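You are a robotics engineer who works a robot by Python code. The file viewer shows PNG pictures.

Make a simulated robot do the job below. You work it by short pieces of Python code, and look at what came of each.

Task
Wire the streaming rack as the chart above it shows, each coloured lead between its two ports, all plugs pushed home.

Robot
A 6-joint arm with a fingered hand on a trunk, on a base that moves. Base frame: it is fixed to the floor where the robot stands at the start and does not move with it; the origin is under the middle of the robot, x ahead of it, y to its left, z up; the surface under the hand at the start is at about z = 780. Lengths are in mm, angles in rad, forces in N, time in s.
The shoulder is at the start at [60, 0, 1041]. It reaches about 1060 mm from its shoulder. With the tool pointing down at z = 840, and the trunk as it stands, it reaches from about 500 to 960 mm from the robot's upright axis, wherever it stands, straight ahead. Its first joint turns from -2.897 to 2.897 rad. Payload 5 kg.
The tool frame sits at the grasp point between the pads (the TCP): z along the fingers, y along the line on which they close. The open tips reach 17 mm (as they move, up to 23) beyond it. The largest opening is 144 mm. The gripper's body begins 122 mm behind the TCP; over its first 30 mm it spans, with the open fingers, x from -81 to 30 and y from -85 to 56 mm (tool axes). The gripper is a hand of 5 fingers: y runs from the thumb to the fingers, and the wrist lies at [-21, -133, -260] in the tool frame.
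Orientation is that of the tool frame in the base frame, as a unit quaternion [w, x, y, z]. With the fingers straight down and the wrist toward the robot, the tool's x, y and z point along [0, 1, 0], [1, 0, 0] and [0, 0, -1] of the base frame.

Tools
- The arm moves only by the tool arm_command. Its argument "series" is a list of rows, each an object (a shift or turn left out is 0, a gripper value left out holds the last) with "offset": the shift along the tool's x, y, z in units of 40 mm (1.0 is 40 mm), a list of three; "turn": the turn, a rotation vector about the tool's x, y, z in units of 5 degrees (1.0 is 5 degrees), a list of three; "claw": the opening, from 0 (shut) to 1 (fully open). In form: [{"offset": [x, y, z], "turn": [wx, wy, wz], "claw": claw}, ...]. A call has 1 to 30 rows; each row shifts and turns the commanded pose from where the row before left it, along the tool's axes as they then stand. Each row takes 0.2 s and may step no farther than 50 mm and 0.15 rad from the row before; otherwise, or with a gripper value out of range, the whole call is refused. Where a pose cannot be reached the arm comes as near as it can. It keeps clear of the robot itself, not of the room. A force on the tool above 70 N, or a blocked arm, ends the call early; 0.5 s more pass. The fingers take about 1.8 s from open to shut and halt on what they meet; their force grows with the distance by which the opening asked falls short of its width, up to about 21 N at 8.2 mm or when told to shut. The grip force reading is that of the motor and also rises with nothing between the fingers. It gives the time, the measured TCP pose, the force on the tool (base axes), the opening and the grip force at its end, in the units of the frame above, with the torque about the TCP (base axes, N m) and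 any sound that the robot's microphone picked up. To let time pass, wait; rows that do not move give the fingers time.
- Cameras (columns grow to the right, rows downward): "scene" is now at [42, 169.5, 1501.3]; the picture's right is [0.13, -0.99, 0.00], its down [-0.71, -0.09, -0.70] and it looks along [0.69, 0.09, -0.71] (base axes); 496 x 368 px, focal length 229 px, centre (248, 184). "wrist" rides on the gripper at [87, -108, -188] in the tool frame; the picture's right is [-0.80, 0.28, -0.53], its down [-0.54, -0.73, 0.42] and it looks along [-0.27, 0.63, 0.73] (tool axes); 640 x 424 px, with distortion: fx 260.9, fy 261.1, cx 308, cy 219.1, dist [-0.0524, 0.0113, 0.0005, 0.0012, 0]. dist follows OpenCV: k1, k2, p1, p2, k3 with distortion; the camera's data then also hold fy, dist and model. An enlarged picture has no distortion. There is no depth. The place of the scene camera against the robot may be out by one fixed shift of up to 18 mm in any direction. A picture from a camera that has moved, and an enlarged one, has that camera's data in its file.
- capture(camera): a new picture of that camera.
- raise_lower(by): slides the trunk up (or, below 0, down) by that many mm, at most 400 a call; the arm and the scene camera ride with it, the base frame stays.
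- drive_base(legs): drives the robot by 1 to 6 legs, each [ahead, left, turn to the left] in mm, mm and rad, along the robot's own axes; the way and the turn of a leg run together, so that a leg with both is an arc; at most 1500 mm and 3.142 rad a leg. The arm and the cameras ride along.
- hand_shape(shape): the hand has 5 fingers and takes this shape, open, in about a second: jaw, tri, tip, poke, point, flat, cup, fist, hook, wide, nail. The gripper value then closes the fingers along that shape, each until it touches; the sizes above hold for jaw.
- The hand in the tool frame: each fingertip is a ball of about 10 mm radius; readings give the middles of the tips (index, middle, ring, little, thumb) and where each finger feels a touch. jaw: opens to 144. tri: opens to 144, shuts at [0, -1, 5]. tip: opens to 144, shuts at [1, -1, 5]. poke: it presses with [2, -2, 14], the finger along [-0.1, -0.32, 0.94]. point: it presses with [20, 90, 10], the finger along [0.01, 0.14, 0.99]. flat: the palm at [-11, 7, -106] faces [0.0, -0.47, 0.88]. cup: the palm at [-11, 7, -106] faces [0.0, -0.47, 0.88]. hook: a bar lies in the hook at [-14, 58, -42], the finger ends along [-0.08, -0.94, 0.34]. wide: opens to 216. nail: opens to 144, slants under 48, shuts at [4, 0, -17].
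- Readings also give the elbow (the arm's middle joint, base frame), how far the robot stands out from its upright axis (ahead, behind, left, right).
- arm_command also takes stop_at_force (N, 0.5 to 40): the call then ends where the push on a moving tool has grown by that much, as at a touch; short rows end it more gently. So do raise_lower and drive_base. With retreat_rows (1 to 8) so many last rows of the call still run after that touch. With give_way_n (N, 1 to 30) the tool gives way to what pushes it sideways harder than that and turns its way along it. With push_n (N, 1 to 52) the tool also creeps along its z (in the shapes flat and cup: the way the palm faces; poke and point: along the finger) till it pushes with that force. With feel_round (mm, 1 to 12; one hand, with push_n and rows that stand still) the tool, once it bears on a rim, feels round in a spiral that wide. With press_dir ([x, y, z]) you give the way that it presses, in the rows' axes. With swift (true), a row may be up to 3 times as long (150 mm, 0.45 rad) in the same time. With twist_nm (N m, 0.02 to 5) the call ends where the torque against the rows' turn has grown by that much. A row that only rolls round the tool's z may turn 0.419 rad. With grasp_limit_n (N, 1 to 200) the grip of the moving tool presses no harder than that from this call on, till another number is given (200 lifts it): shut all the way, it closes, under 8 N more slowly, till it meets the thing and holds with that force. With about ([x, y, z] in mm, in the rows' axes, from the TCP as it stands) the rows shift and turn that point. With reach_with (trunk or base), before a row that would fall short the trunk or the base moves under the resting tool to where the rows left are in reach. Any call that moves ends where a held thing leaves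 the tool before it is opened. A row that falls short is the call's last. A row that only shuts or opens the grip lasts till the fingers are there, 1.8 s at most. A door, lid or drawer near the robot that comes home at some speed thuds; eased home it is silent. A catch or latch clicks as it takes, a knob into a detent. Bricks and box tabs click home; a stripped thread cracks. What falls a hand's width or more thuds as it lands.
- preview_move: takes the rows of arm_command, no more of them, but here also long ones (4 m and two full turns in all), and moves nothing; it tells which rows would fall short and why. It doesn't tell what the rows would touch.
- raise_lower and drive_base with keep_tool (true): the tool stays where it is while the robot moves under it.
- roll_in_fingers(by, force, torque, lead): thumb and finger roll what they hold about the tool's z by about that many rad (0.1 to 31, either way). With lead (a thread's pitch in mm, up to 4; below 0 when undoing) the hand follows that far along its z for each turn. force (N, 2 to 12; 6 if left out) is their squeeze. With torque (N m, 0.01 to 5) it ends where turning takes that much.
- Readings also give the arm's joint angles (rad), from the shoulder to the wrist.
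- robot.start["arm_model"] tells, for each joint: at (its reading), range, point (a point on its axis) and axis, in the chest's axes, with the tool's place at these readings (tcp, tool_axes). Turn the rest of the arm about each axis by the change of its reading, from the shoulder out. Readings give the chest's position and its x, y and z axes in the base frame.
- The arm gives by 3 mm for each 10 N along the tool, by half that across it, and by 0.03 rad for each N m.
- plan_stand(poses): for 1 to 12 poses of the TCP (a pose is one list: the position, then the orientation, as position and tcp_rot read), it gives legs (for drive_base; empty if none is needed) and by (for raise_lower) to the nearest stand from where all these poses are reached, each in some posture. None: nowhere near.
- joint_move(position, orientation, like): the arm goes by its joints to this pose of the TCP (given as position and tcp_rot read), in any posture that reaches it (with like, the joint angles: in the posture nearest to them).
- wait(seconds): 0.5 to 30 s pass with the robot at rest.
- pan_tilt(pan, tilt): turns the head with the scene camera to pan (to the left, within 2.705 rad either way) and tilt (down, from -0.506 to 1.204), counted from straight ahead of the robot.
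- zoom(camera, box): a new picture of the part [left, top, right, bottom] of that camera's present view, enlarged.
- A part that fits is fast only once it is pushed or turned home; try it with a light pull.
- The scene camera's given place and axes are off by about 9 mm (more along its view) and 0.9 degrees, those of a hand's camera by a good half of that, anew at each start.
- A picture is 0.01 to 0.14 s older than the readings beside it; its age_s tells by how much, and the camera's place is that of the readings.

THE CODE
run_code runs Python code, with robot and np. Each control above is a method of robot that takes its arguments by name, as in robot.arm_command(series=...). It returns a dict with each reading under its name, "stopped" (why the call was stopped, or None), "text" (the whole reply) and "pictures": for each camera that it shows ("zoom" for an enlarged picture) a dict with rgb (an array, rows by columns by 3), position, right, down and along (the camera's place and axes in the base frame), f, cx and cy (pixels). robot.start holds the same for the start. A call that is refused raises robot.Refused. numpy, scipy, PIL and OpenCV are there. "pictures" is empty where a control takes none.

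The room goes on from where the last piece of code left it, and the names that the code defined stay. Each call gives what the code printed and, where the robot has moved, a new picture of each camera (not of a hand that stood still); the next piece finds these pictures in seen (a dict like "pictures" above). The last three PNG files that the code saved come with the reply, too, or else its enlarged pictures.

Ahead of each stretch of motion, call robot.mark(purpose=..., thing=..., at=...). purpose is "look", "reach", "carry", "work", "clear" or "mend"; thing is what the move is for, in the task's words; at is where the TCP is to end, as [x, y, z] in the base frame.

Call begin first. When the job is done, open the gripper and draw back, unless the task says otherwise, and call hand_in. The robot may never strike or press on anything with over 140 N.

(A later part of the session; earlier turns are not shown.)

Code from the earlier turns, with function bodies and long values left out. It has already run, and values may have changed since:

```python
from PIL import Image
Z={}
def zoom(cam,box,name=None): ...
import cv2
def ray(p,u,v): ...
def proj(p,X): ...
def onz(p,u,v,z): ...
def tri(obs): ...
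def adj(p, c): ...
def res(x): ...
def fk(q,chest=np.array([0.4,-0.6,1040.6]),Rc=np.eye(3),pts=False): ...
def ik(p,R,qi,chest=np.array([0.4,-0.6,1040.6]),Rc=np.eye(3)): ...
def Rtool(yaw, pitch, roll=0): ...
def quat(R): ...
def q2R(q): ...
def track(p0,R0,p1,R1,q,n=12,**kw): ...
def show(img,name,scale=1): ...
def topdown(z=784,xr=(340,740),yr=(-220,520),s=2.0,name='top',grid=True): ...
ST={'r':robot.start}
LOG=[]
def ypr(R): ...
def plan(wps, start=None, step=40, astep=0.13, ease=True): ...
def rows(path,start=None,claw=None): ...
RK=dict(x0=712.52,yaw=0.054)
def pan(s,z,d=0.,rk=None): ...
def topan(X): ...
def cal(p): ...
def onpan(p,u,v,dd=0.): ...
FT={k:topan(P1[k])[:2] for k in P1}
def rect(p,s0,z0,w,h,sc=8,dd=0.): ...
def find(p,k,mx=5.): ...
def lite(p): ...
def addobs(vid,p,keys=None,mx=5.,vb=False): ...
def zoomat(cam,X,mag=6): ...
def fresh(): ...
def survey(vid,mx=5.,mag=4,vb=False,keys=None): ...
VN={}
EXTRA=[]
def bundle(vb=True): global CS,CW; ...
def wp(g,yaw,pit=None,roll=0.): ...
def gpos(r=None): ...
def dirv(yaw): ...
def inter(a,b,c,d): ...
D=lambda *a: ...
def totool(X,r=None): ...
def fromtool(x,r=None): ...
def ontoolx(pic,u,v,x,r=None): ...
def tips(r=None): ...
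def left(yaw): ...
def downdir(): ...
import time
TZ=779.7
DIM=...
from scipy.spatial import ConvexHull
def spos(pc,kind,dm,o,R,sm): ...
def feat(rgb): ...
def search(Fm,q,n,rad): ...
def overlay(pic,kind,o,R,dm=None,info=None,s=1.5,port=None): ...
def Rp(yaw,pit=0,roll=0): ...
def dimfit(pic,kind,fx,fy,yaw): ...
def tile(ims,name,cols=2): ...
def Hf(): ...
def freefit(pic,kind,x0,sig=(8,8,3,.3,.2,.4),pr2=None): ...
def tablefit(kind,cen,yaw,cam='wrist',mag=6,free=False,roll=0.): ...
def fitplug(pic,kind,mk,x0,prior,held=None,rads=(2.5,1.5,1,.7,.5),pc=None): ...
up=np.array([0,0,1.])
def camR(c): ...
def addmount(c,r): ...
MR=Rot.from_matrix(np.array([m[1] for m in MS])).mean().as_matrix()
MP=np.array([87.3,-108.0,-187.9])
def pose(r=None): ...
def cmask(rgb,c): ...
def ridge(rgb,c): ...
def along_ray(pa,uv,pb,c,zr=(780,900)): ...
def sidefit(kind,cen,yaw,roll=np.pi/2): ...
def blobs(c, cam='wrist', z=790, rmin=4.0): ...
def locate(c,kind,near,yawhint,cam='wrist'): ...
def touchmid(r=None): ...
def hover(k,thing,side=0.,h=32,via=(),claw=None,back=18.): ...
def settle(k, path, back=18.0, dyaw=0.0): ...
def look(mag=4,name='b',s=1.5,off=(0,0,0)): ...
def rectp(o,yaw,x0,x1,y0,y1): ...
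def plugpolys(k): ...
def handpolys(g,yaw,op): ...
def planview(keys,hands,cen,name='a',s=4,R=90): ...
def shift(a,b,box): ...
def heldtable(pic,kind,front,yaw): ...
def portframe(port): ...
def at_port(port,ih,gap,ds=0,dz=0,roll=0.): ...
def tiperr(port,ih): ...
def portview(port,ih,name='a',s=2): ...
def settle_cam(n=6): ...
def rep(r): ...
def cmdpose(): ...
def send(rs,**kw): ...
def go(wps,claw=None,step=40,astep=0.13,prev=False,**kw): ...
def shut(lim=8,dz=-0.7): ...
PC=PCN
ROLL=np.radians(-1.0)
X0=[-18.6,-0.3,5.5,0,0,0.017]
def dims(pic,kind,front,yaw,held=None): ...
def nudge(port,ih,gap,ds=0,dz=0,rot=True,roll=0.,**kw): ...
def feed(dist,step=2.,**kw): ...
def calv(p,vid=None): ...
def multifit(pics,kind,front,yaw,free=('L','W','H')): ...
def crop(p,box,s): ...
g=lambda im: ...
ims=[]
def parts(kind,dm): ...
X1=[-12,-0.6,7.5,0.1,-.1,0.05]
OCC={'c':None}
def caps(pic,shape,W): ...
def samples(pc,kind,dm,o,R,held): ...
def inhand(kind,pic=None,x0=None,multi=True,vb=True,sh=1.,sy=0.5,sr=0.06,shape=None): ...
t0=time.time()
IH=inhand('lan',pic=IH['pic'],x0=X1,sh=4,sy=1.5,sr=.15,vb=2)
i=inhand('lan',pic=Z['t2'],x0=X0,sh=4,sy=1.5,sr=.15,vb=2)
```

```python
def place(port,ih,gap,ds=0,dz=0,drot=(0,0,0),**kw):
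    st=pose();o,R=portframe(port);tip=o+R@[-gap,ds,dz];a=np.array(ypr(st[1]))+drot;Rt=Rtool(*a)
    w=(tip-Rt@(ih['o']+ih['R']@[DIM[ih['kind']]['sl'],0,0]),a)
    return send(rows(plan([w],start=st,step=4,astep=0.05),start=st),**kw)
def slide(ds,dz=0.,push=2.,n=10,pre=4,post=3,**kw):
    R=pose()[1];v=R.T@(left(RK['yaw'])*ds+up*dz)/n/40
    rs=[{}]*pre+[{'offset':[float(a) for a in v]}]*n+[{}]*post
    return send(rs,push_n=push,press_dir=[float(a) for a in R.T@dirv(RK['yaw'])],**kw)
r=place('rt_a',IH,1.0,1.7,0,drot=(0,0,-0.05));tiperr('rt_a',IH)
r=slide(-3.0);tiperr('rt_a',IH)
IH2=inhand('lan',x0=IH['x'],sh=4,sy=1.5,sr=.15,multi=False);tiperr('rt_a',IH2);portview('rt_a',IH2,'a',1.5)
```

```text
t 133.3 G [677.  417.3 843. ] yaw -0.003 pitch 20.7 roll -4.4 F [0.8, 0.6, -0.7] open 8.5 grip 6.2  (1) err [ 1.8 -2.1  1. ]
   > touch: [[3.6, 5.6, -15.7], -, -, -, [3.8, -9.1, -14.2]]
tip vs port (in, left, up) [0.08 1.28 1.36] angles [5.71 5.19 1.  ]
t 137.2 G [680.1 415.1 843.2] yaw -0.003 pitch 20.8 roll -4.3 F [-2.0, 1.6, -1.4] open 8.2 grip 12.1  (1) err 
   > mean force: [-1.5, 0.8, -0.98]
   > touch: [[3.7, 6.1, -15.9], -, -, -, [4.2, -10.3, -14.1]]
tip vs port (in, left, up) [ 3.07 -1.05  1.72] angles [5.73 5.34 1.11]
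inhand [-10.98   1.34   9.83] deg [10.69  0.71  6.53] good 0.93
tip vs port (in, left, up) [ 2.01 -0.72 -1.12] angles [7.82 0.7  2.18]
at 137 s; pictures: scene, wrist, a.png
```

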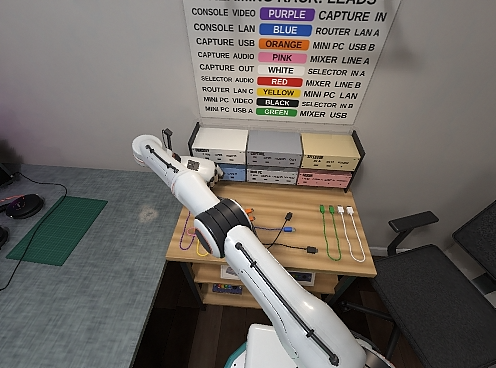

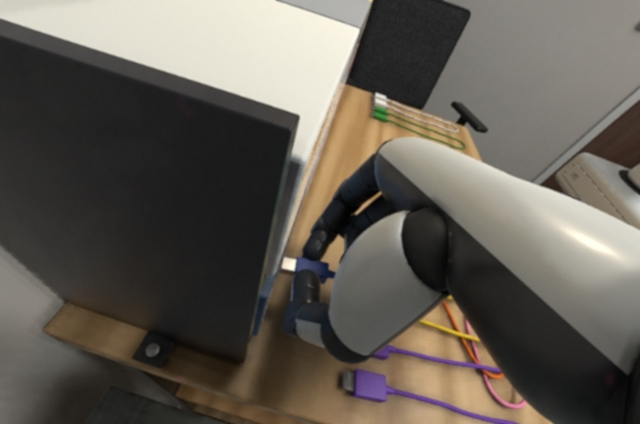

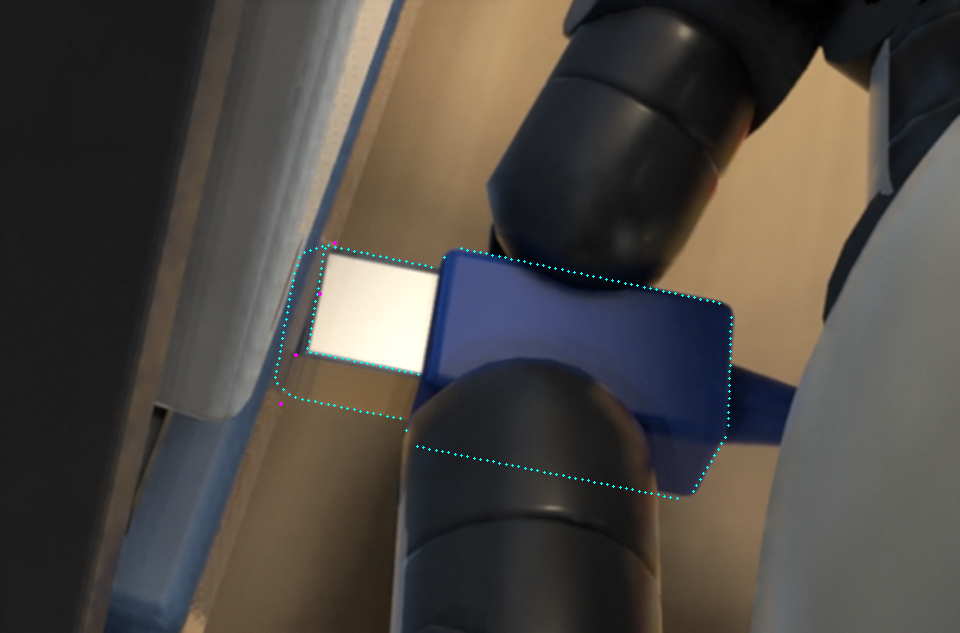

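```python
r=slide(2.8,-0.5,push=3.,n=8,pre=0,post=5);tiperr('rt_a',IH2)
IH3=inhand('lan',x0=IH2['x'],sh=4,sy=1.5,sr=.15,multi=False);tiperr('rt_a',IH3);portview('rt_a',IH3,'a',1.5)
```

```text
t 139.9 G [681.5 418.3 841.6] yaw -0.004 pitch 20.9 roll -4.3 F [-3.8, -3.3, -0.9] open 8.6 grip 14.5  (1) err 
   > mean force: [-2.63, -2.65, -0.21]
   > touch: [[2.5, 5.1, -14.1], -, -, -, [1.0, -9.2, -11.2]]
tip vs port (in, left, up) [ 3.61  2.46 -2.75] angles [7.77 0.77 2.18]
inhand [-11.45   2.54   9.77] deg [ 3.87 -3.86  7.7 ] good 0.89
tip vs port (in, left, up) [ 3.45 -1.56 -4.49] angles [ 0.63 -3.27  3.38]
at 140 s; pictures: scene, wrist, a.png
```

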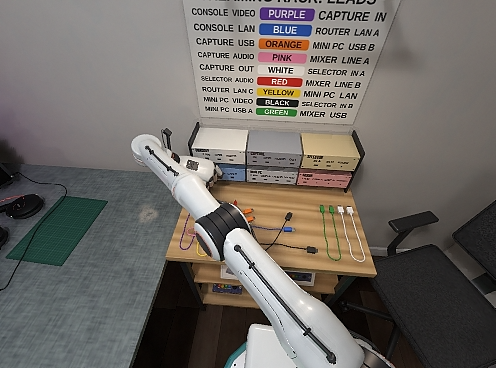

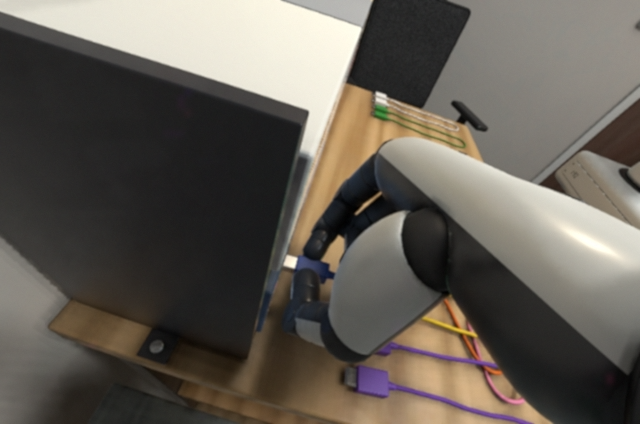

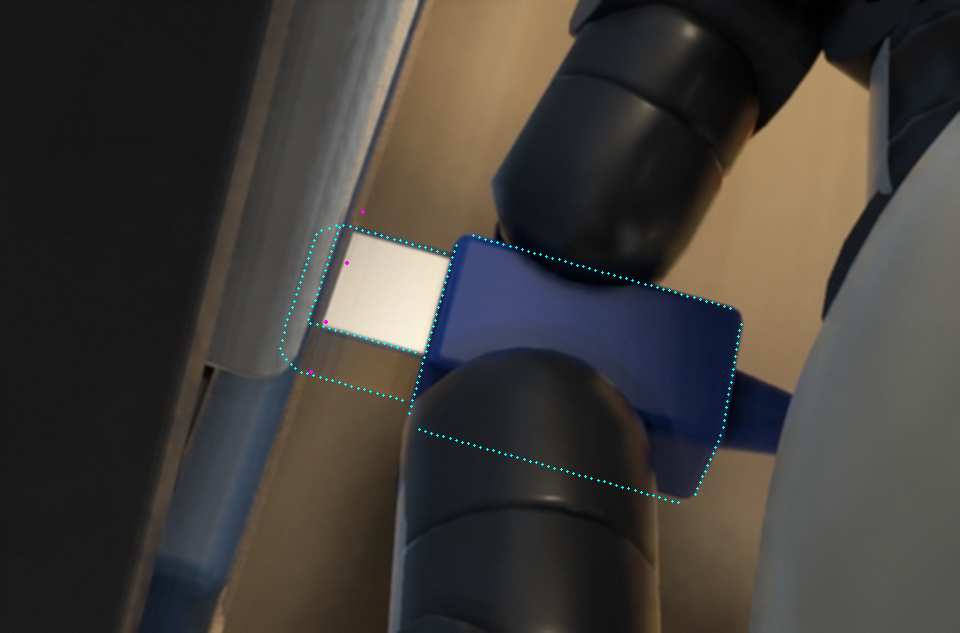

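```python
r=slide(-1.0,0,push=5.,n=3,pre=0,post=8);tiperr('rt_a',IH3);print(r['torque'])
p=look(6,'a',1.5,off=(8,0,-5))
```

```text
t 142.3 G [683.5 418.1 841.9] yaw -0.004 pitch 20.8 roll -4.3 F [-3.4, -1.7, 0.1] open 8.5 grip 13.8  (1) err 
   > mean force: [-4.48, -1.37, -0.39]
   > touch: [[2.3, 5.7, -14.4], -, -, -, [0.5, -9.4, -11.3]]
tip vs port (in, left, up) [ 5.39 -1.84 -4.2 ] angles [ 0.6  -3.3   3.38]
[0.02, -0.04, 0.03]
at 142 s; pictures: scene, wrist, a.png
```

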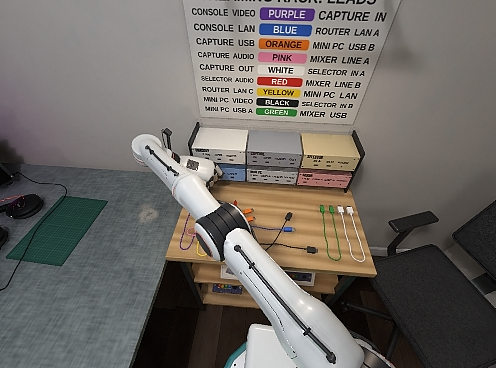

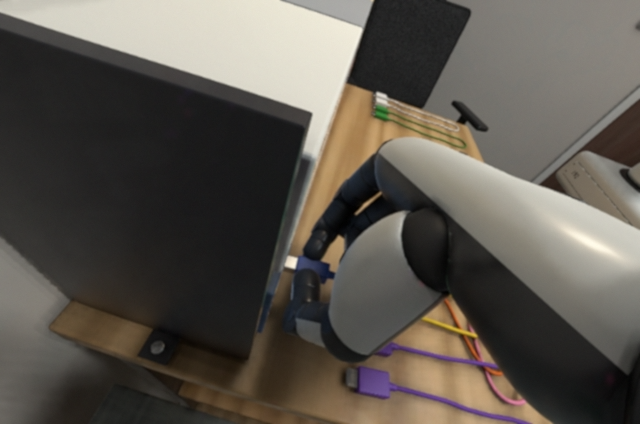

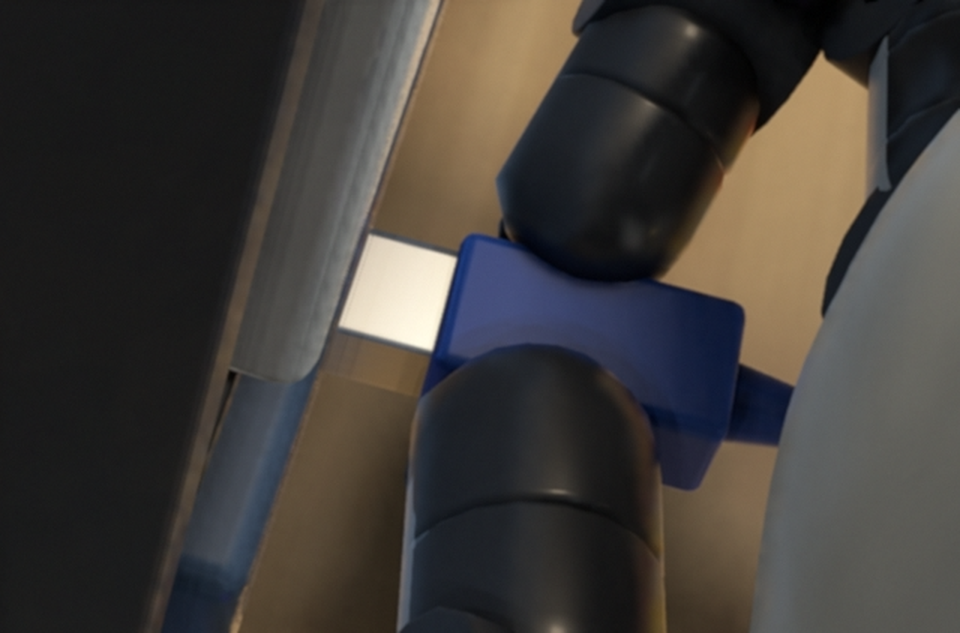

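```python
r=slide(-0.7,0,push=8.,n=2,pre=0,post=8,grasp_limit_n=200);tiperr('rt_a',IH3);print(r['torque'])
p=look(6,'a',1.5,off=(8,0,-5))
```

```text
t 144.5 G [683.9 418.3 841.6] yaw -0.004 pitch 20.8 roll -4.2 F [-8.7, -1.3, -0.8] open 8.1 grip 21.1  (1) err 
   > mean force: [-8.02, -1.56, -0.5]
   > touch: [[0.8, 5.8, -11.9], -, -, -, [-1.0, -8.4, -9.5]]
tip vs port (in, left, up) [ 5.86 -1.74 -4.51] angles [ 0.61 -3.34  3.49]
[0.07, -0.06, 0.01]
at 145 s; pictures: scene, wrist, a.png
```

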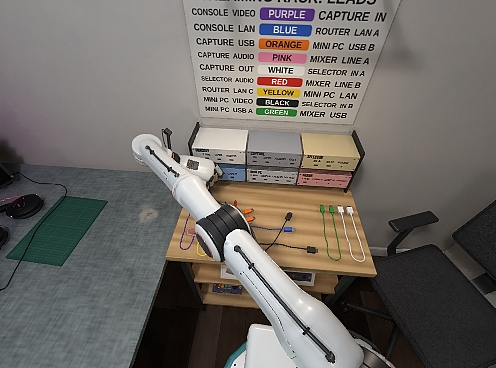

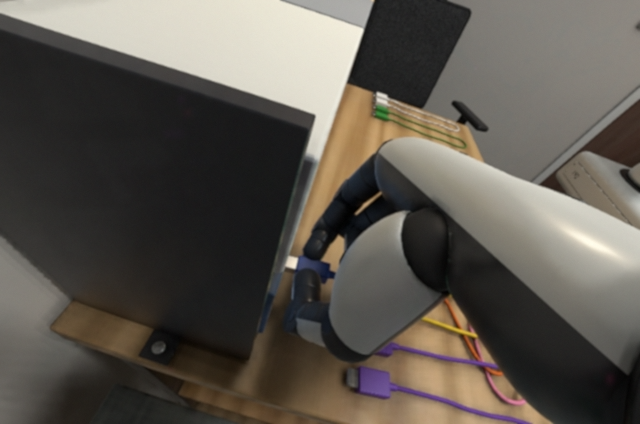

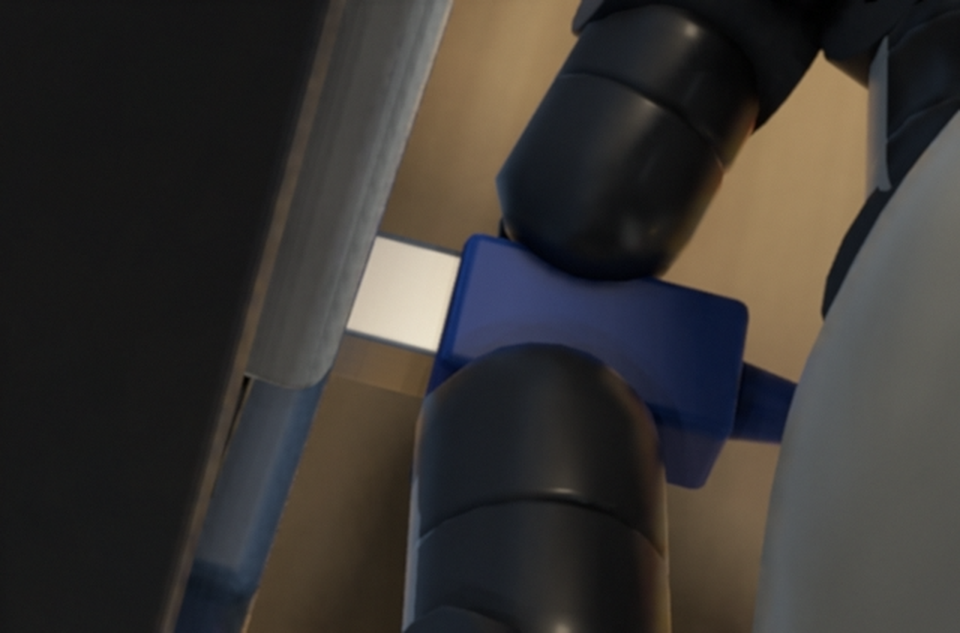

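```python
r=slide(-1.8,0,push=7.,n=6,pre=0,post=5);tiperr('rt_a',IH3);print(r['torque'])
p=look(6,'a',1.5,off=(8,0,-5))
```

```text
t 147.0 G [683.8 416.4 841.4] yaw -0.002 pitch 20.8 roll -4.2 F [-4.8, 2.3, -1.6] open 8.1 grip 20.6  (1) err 
   > mean force: [-5.89, 1.92, -1.01]
   > touch: [[0.8, 6.5, -11.3], -, -, -, [-1.7, -9.1, -10.2]]
tip vs port (in, left, up) [ 5.67 -3.5  -4.73] angles [ 0.74 -3.37  3.4 ]
[0.06, 0.01, 0.03]
at 147 s; pictures: scene, wrist, a.png
```

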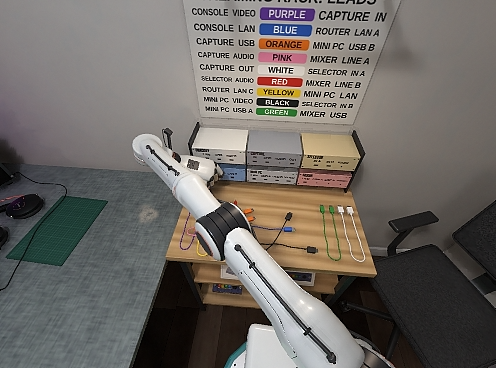

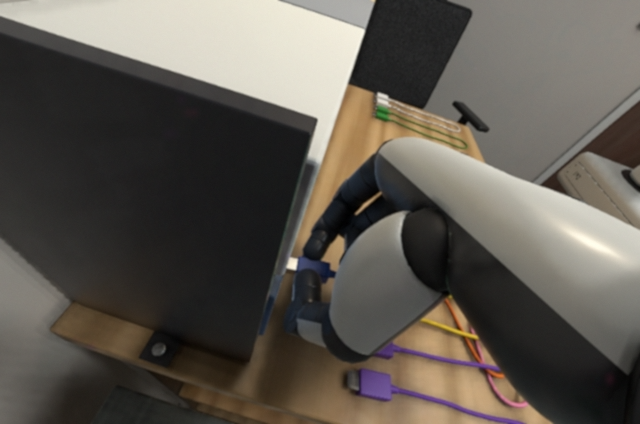

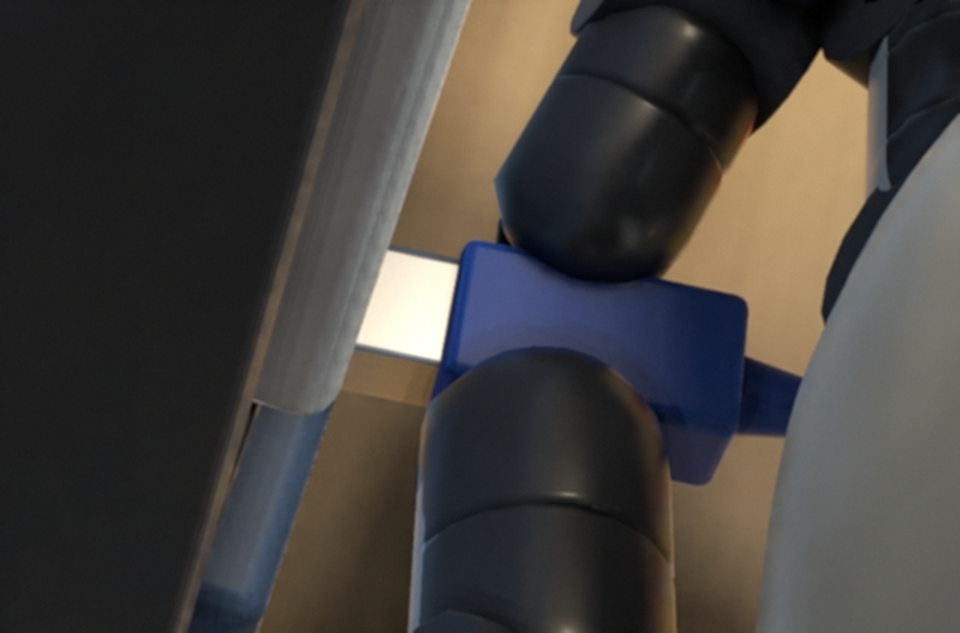

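```python
for r in LOG[-16:]: print(r['time'],r['contact_force'],r['torque'],r['grasp_force'],r.get('touch'))
T=np.array([r['torque'] for r in LOG if np.linalg.norm(r['contact_force'])<1.2]);print(T.mean(0),T.std(0))
fresh();pic=zoomat('wrist',gpos()+pose()[1]@Hf()@[8,0,-5],6);OCC['xmax']=7.5
IH4=inhand('lan',pic=pic,x0=[-11,0,7,.1,0,.02],sh=4,sy=1.5,sr=.15,vb=2);tiperr('rt_a',IH4);portview('rt_a',IH4,'a',2);OCC['xmax']=None
```

```text
113.5 [-0.2, 0.3, -0.2] [-0.03, -0.03, 0.02] 3.3 [[5.8, 1.1, -13.4], None, None, None, None]
114.9 [0.0, -0.3, -0.2] [0.02, -0.01, -0.03] 3.1 [[3.9, 0.3, -12.4], None, None, None, [4.8, -4.6, -11.1]]
116.3 [0.8, 0.7, 0.4] [0.03, 0.01, 0.03] 0.0 [None, None, None, None, [-4.3, -27.4, -6.6]]
117.7 [-0.5, 0.4, 0.8] [-0.04, 0.05, -0.02] 0.0 None
118.7 [-0.5, -0.8, 0.9] [0.0, 0.02, 0.0] 0.1 [None, None, None, None, [-2.1, -18.1, -7.2]]
119.4 [0.6, 0.1, 1.6] [-0.01, 0.02, -0.02] 2.1 [[1.5, 7.5, -12.3], None, None, None, [0.8, -11.8, -13.5]]
122.5 [-0.5, 0.0, -0.9] [-0.02, 0.0, 0.04] 3.9 [[4.1, 6.6, -15.7], None, None, None, [3.0, -9.5, -17.7]]
126.0 [-0.2, -0.1, -1.1] [0.01, 0.01, -0.01] 3.6 [[3.7, 6.2, -15.5], None, None, None, [3.4, -8.9, -18.1]]
128.6 [-1.5, 0.2, 0.4] [-0.02, -0.01, 0.01] 3.2 [[3.4, 5.4, -16.6], None, None, None, [5.5, -10.1, -15.1]]
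132.1 [-0.5, -1.1, -0.4] [-0.01, 0.02, 0.0] 5.9 [[4.2, 4.6, -16.4], None, None, None, [4.6, -11.3, -15.8]]
133.3 [0.8, 0.6, -0.7] [0.0, -0.03, -0.01] 6.2 [[3.6, 5.6, -15.7], None, None, None, [3.8, -9.1, -14.2]]
137.2 [-2.0, 1.6, -1.4] [0.01, 0.01, 0.02] 12.1 [[3.7, 6.1, -15.9], None, None, None, [4.2, -10.3, -14.1]]
139.9 [-3.8, -3.3, -0.9] [0.03, -0.06, -0.02] 14.5 [[2.5, 5.1, -14.1], None, None, None, [1.0, -9.2, -11.2]]
142.3 [-3.4, -1.7, 0.1] [0.02, -0.04, 0.03] 13.8 [[2.3, 5.7, -14.4], None, None, None, [0.5, -9.4, -11.3]]
144.5 [-8.7, -1.3, -0.8] [0.07, -0.06, 0.01] 21.1 [[0.8, 5.8, -11.9], None, None, None, [-1.0, -8.4, -9.5]]
147.0 [-4.8, 2.3, -1.6] [0.06, 0.01, 0.03] 20.6 [[0.8, 6.5, -11.3], None, None, None, [-1.7, -9.1, -10.2]]
[ 0. -0. -0.] [0.02 0.03 0.02]
    [-10.69   0.38   7.39] [ 8.84 -0.66  6.08] 0.9642857142857143 0.8427256042609697
    [-10.7    0.38   7.36] [ 8.78 -0.78  6.27] 0.9523809523809523 0.8412001138012131
    [-10.7    0.38   7.38] [ 8.8  -0.8   6.14] 0.9642857142857143 0.8426179247274606
    [-15.71  -0.     7.09] [ 4.73 -8.13  4.96] 0.3783783783783784 0.316784846720407
    [-10.68   0.38   7.41] [ 8.82 -0.68  5.97] 0.9642857142857143 0.8418407977360898
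    [-16.19  -0.     7.24] [ 6.22 -5.17  4.43] 0.3853211009174312 0.2865121065115379
    [-5.69 -0.1   7.43] [ -0.22 -10.18  -7.85] 0.59 0.45602225902709664
inhand [-10.69   0.38   7.39] deg [ 8.84 -0.66  6.08] good 0.96
tip vs port (in, left, up) [ 5.33  0.45 -1.02] angles [ 5.93 -0.54  1.76]
at 147 s; pictures: a.png
```

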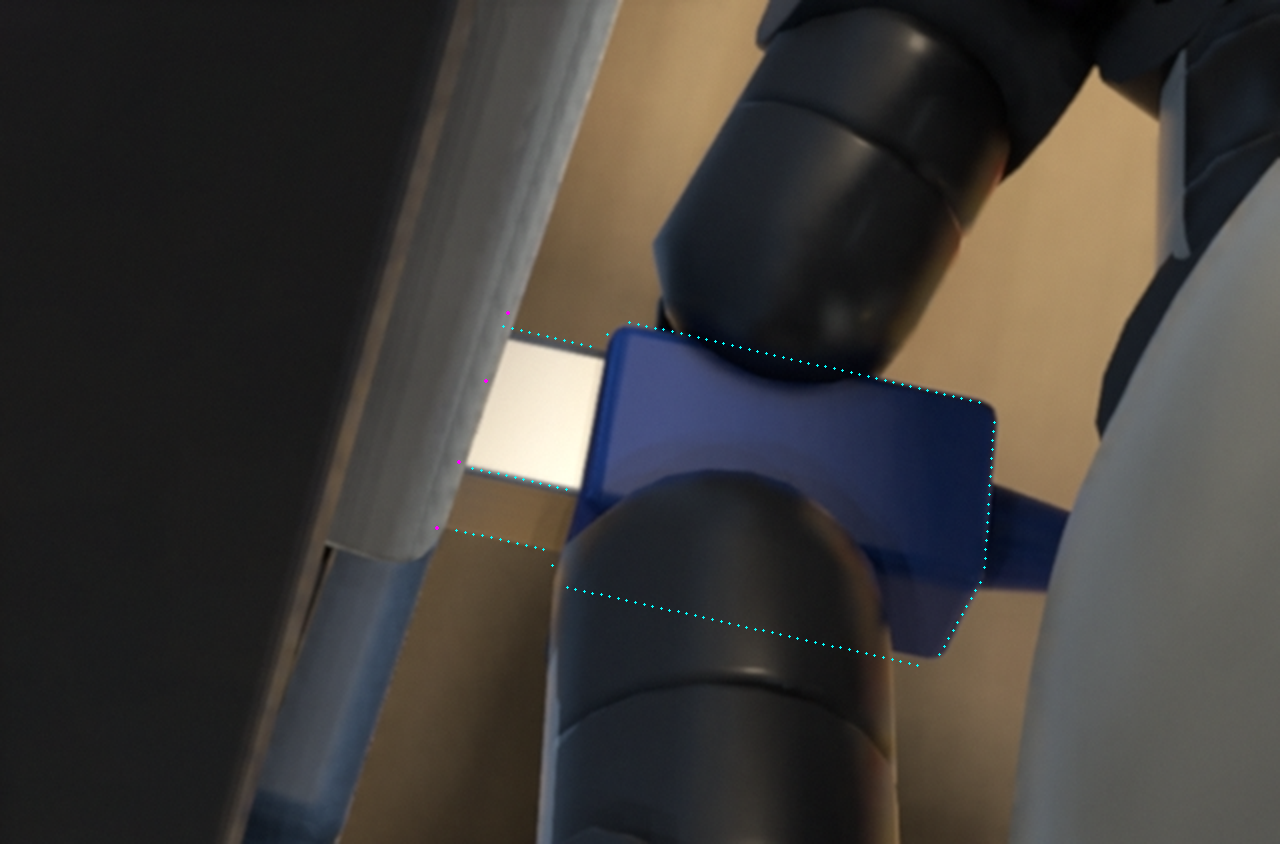

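```python
robot.mark(purpose='work',thing='blue plug in ROUTER LAN A',at=[672,419,820])
R=pose()[1];v=R.T@(left(RK['yaw'])*1.2-dirv(RK['yaw'])*0.5)/40
r=send([{'offset':[float(a) for a in v]},{'claw':22/144}]);print(r['fingertips'])
gg=gpos();n=dirv(RK['yaw'])
r=go([wp(gg-n*20+[0,0,-3],0.02,roll=-0.04)],step=7)
def portfit(port,kind,depth=6.,vb=True,name='a'):
    o,R=portframe(port);dm=DIM[kind];fresh();pic=zoomat('wrist',o-R[:,0]*18,6)
    OCC['c']=caps(pic,ST['r']['shape'],max(ST['r']['opening']-1,0));best=None
    def mk(x):
        Rr=R@Rp(*x[3:]);return o+R@x[:3]-Rr@[dm['sl'],0,0],Rr,dm
    for d0 in(depth,depth-3,depth+3):
        d0=min(d0,dm['sl']);OCC['xmax']=max(dm['sl']-d0-1.5,0)
        x,inf=fitplug(pic,kind,mk,[d0,0,0,0,0,0],lambda x:np.array([(x[0]-d0)/10,x[1]/1,x[2]/1,x[3]/.05,x[4]/.05,x[5]/.02]),held=lambda x:0,rads=(3,2,1.5,1,.7,.5))
        inf['score']=float((np.exp(-(inf['e']/0.2)**2)*inf['w']).mean())
        if best is None or inf['score']>best[1]['score']: best=(x,inf)
    OCC['xmax']=None;x,inf=best
    print('in port: depth %.1f of %.1f, left %.1f up %.1f'%(x[0],dm['sl'],x[1],x[2]),'deg',np.degrees(x[3:]),'good %.2f'%inf['good'])
    overlay(pic,kind,*mk(x),inf,s=1.5,port=port).save(name+'.png');return x
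x=portfit('rt_a','lan',5)
```

```text
t 148.6 G [685.4 416.2 842.9] yaw -0.004 pitch 20.8 roll -4.4 F [-0.9, 0.0, -0.4] open 23.5 grip 0.0  (1) err [ 2.1 -1.4  1.5]
[[3.0, 21.8, -16.2], [-12.0, -5.4, -70.4], [-35.9, -9.7, -79.8], [-51.7, -11.8, -90.2], [3.7, -22.2, -19.0]]
t 149.8 G [665.8 413.1 840.9] yaw 0.016 pitch 19.9 roll -2.3 F [0.0, 0.4, -0.9] open 23.5 grip 0.1  (1) err [ 0.4 -2.2  1. ]
in port: depth 5.4 of 13.2, left -0.1 up -1.4 deg [ 8.97  0.15 -0.71] good 0.99
at 150 s; pictures: scene, wrist, a.png
```

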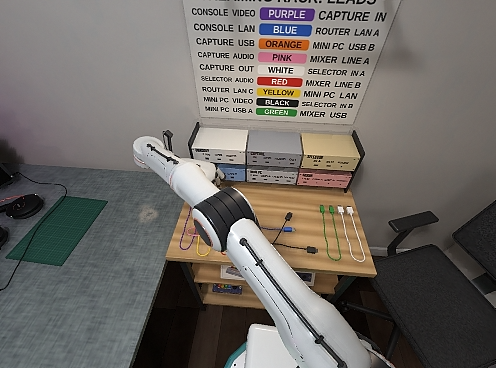

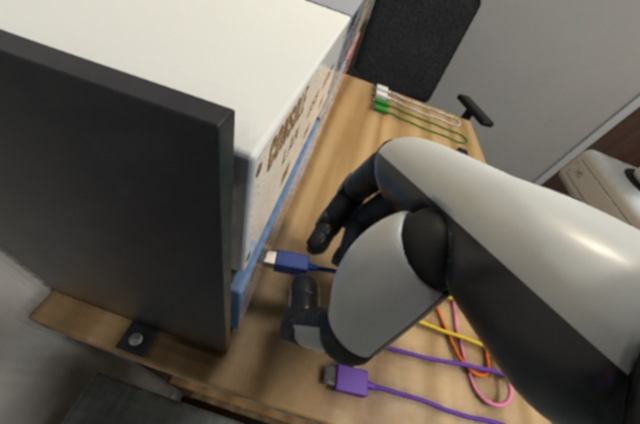

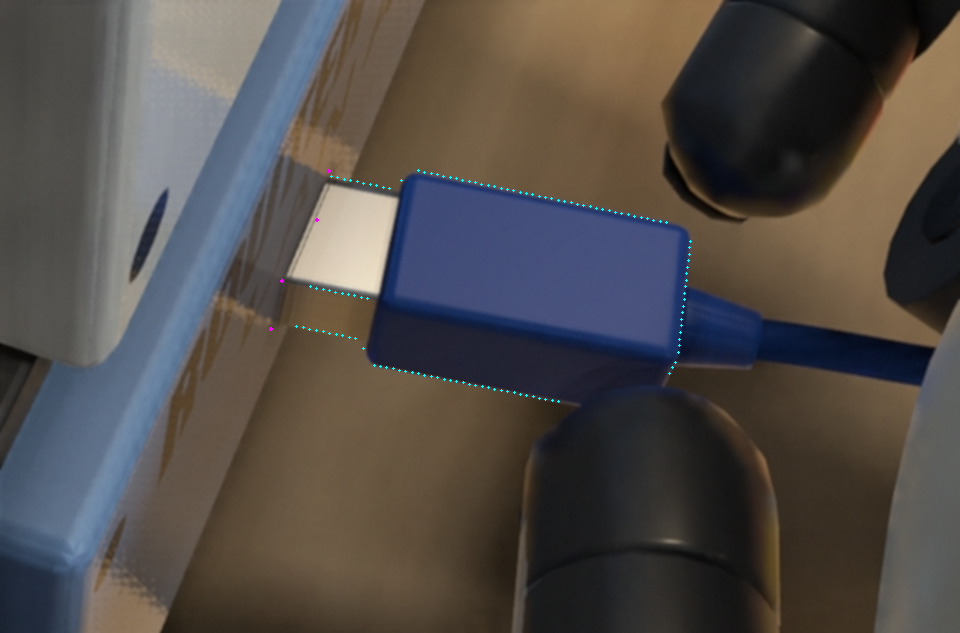

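```python
OFF=np.array([0,-0.6,-1.4])
def gport(port,dist,ds=0.,dz=0.):
    o,R=portframe(port);return o+R@(OFF+[-dist,ds,dz])
def goto(w,step=5,**kw):
    st=pose();return send(rows(plan([w] if isinstance(w,tuple) else w,start=st,step=step,astep=0.06),start=st,claw=kw.pop('claw',None)),**kw)
r=goto(wp(gport('rt_a',45.5,-1.2,3),RK['yaw'],roll=ROLL))
r=send([{'claw':0.0}],grasp_limit_n=12);print(r['fingertips'])
x=portfit('rt_a','lan',5,name='a')
r=slide(0,push=10.,n=1,pre=0,post=9);print(r['torque'])
x=portfit('rt_a','lan',8,name='b')
```

```text
t 150.9 G [657.9 416.8 837.3] yaw 0.046 pitch 20.1 roll -1.3 F [0.0, 0.0, 0.9] open 23.5 grip 0.0  (1) err [ 1.  -1.5  1.5]
t 153.1 G [657.8 417.1 837.5] yaw 0.048 pitch 20.1 roll -1.2 F [-0.2, 1.2, -0.1] open 2.3 grip 12.1  (1) err [ 0.8 -1.2  1.8]
   > mean force: [-0.29, 0.13, 0.04]
   > touch: [[5.5, 4.7, -11.9], -, -, -, [10.0, -6.2, -6.8]]
[[5.1, 11.1, -16.0], [-12.2, -5.3, -75.7], [-34.9, -10.7, -86.5], [-50.9, -9.7, -95.1], [2.9, -12.9, -17.1]]
in port: depth 5.6 of 13.2, left -0.4 up -1.7 deg [ 4.27  2.4  -1.16] good 1.00
t 155.4 G [660.4 417.6 836.7] yaw 0.051 pitch 19.9 roll -1.2 F [-10.5, -1.6, -0.3] open 2.4 grip 12.4  (1) err 
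   > mean force: [-8.03, -0.42, 0.22]
   > touch: [[6.8, 4.7, -9.0], -, -, -, [8.9, -6.1, -6.4]]
[0.06, -0.07, 0.0]
in port: depth 7.9 of 13.2, left -0.4 up -1.6 deg [ 3.88  2.94 -1.61] good 1.00
at 155 s; pictures: scene, wrist, a.png, b.png
```

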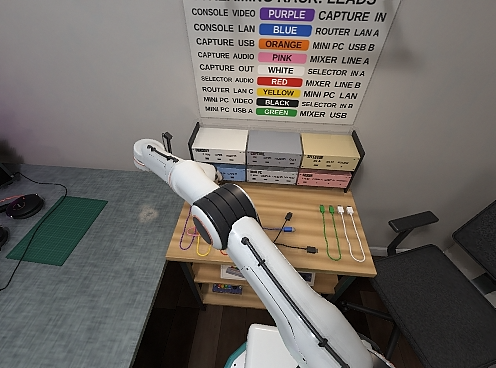

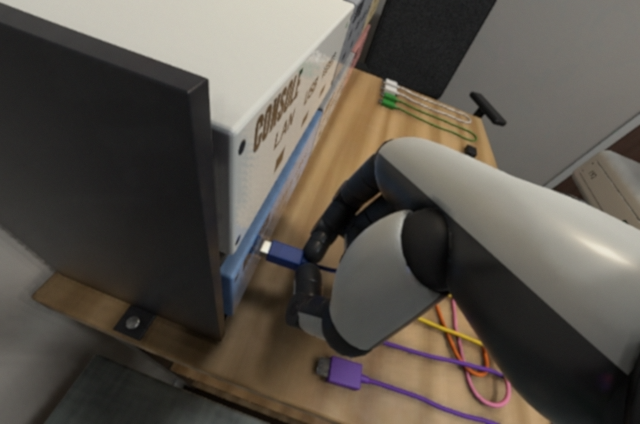

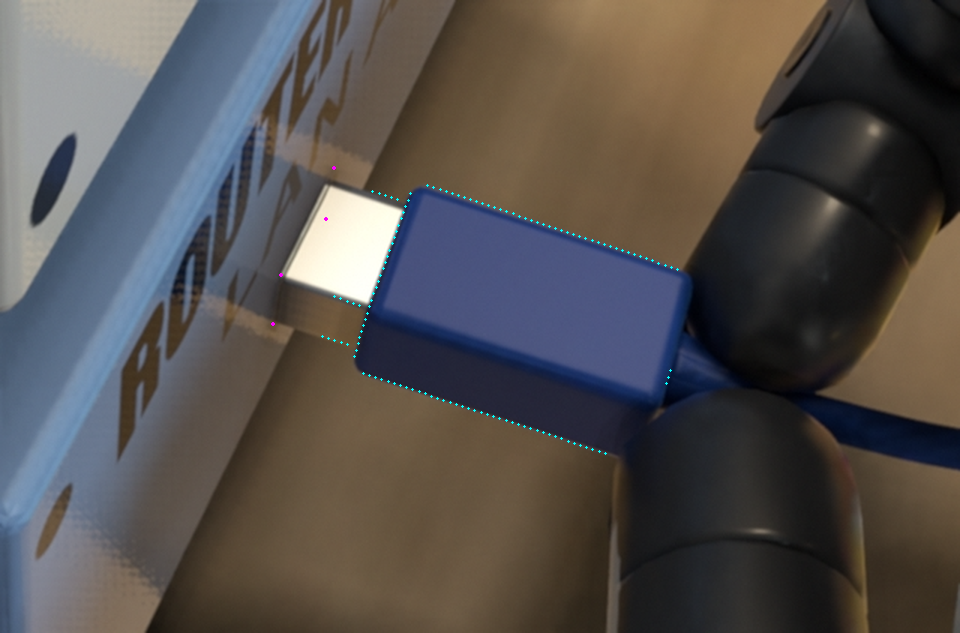

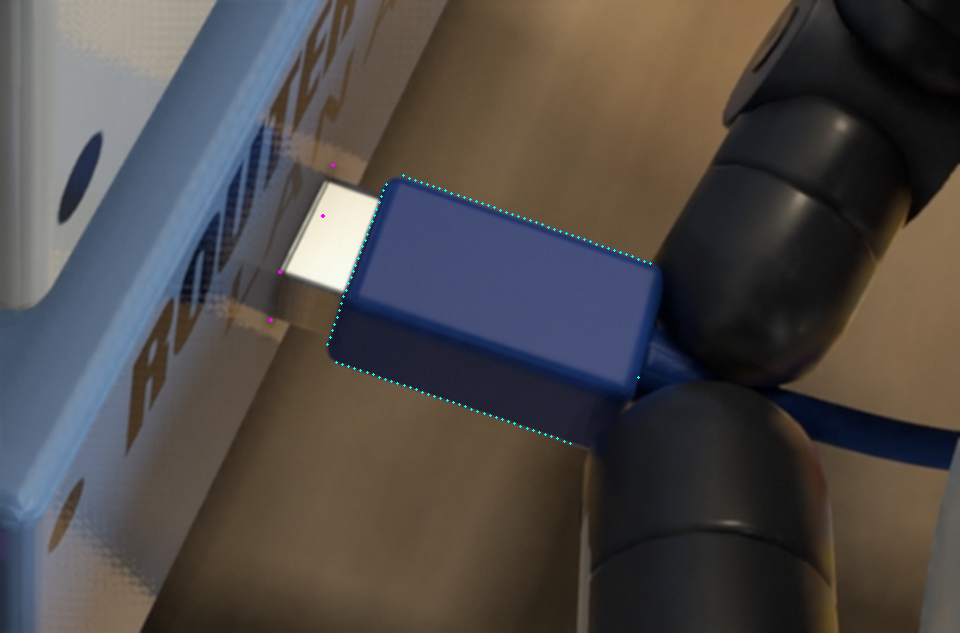

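```python
import inspect
fresh()
print(gpos(), ypr(pose()[1]) if True else None)
```

```text
[660.37 417.59 836.73] (np.float64(0.05095323253163499), np.float64(0.34677955363321844), np.float64(-0.020542186887176225))
at 155 s; pictures: none, as the robot has not moved
```

```python
robot.mark(purpose='work',thing='blue lead plug in the router',at=[float(a) for a in pose()[0]+dirv(RK['yaw'])*6])
r=slide(0,push=15.,n=1,pre=0,post=9)
print(r['text'])
x=portfit('rt_a','lan',12)
```

```text
t 157.6 G [660.7 416.4 837.3] yaw 0.050 pitch 19.8 roll -1.1 F [-13.5, -1.4, -0.6] open 2.4 grip 11.3  (1) err 
   > mean force: [-13.41, -1.64, -0.11]
   > touch: [[8.5, 4.8, -8.9], -, -, -, [9.2, -5.9, -7.5]]
time: 157.6
position: [666.0, 418.2, 820.6]
tcp_rot: [0.005, 0.985, 0.027, 0.172]
contact_force: [-13.5, -1.4, -0.6]
mean force: [-13.41, -1.64, -0.11]
torque: [0.09, -0.1, -0.01]
opening: 2.4
grasp_force: 11.3
shape: nail
fingertips: [[5.4, 11.9, -15.9], [-12.1, -3.7, -83.2], [-36.2, -5.7, -93.1], [-53.6, -7.4, -100.0], [3.1, -12.0, -18.5]]
touch: [[8.5, 4.8, -8.9], -, -, -, [9.2, -5.9, -7.5]]
joint angles: [-0.841, 1.119, 0.0, 0.789, -1.283, 1.894, 1.991]
elbow: [284.1, 250.3, 1158.7]
joints allow a turn about the tool's z of: [0.175, -2.094]
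trunk travel left (down, up): [-445.0, 145.0]
robot x, y, heading: [0.3, 3.3, -0.001]
stands out: [688.0, 319.0, 615.0, 319.0]
chest position: [-0.7, 1.9, 1035.6]
chest axes: [[1.0, 0.0001, -0.0003], [-0.0001, 1.0, -0.0019], [0.0003, 0.0019, 1.0]]
head pan, tilt: [0.129, 0.796]
in port: depth 8.0 of 13.2, left -1.2 up -1.2 deg [ 4.59  2.97 -1.19] good 0.97
at 158 s; pictures: scene, wrist, a.png
```

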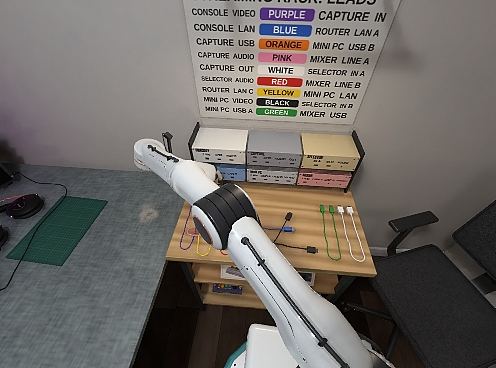

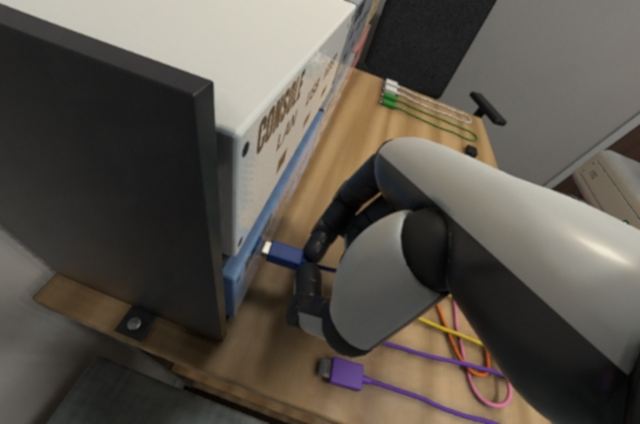

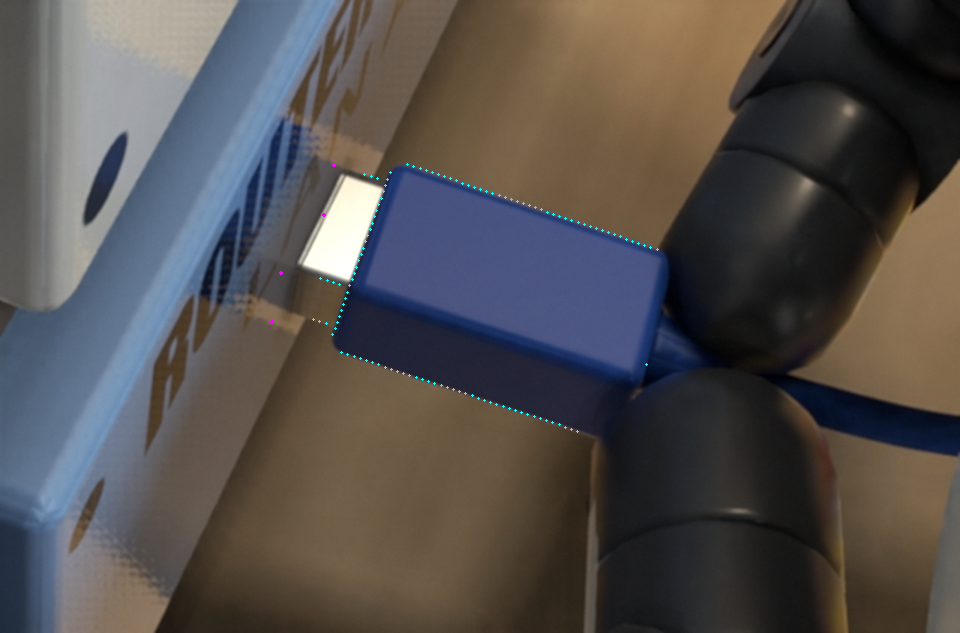

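```python
r=slide(0,push=24.,n=1,pre=0,post=8,grasp_limit_n=200)
print(r['text'])
x=portfit('rt_a','lan',10)
```

```text
t 159.6 G [665.2 419.9 837.1] yaw 0.051 pitch 19.8 roll -1.2 F [-22.1, -0.5, -0.4] open 1.2 grip 21.3  (1) err 
   > mean force: [-20.07, -1.24, 0.43]
   > touch: [[8.0, 4.7, -7.7], -, -, -, [10.2, -5.7, -7.5]]
   > heard: snap
time: 159.6
position: [669.8, 419.9, 820.5]
tcp_rot: [0.005, 0.985, 0.026, 0.172]
contact_force: [-22.1, -0.5, -0.4]
mean force: [-20.07, -1.24, 0.43]
torque: [0.04, -0.23, -0.07]
opening: 1.2
grasp_force: 21.3
shape: nail
fingertips: [[5.4, 11.9, -15.9], [-12.1, -3.7, -83.2], [-36.2, -5.7, -93.1], [-53.6, -7.4, -100.0], [3.0, -12.8, -16.8]]
touch: [[8.0, 4.7, -7.7], -, -, -, [10.2, -5.7, -7.5]]
joint angles: [-0.838, 1.143, 0.0, 0.744, -1.293, 1.916, 1.965]
elbow: [284.7, 249.2, 1149.1]
joints allow a turn about the tool's z of: [0.175, -2.094]
trunk travel left (down, up): [-445.0, 145.0]
robot x, y, heading: [0.3, 3.3, -0.001]
stands out: [692.0, 319.0, 617.0, 319.0]
chest position: [-0.8, 1.3, 1035.9]
chest axes: [[1.0, 0.0002, 0.0002], [-0.0002, 1.0, -0.002], [-0.0002, 0.002, 1.0]]
head pan, tilt: [0.129, 0.796]
heard: snap
in port: depth 12.8 of 13.2, left -0.1 up -1.7 deg [ 2.4   3.4  -1.57] good 1.00
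at 160 s; pictures: scene, wrist, a.png
```

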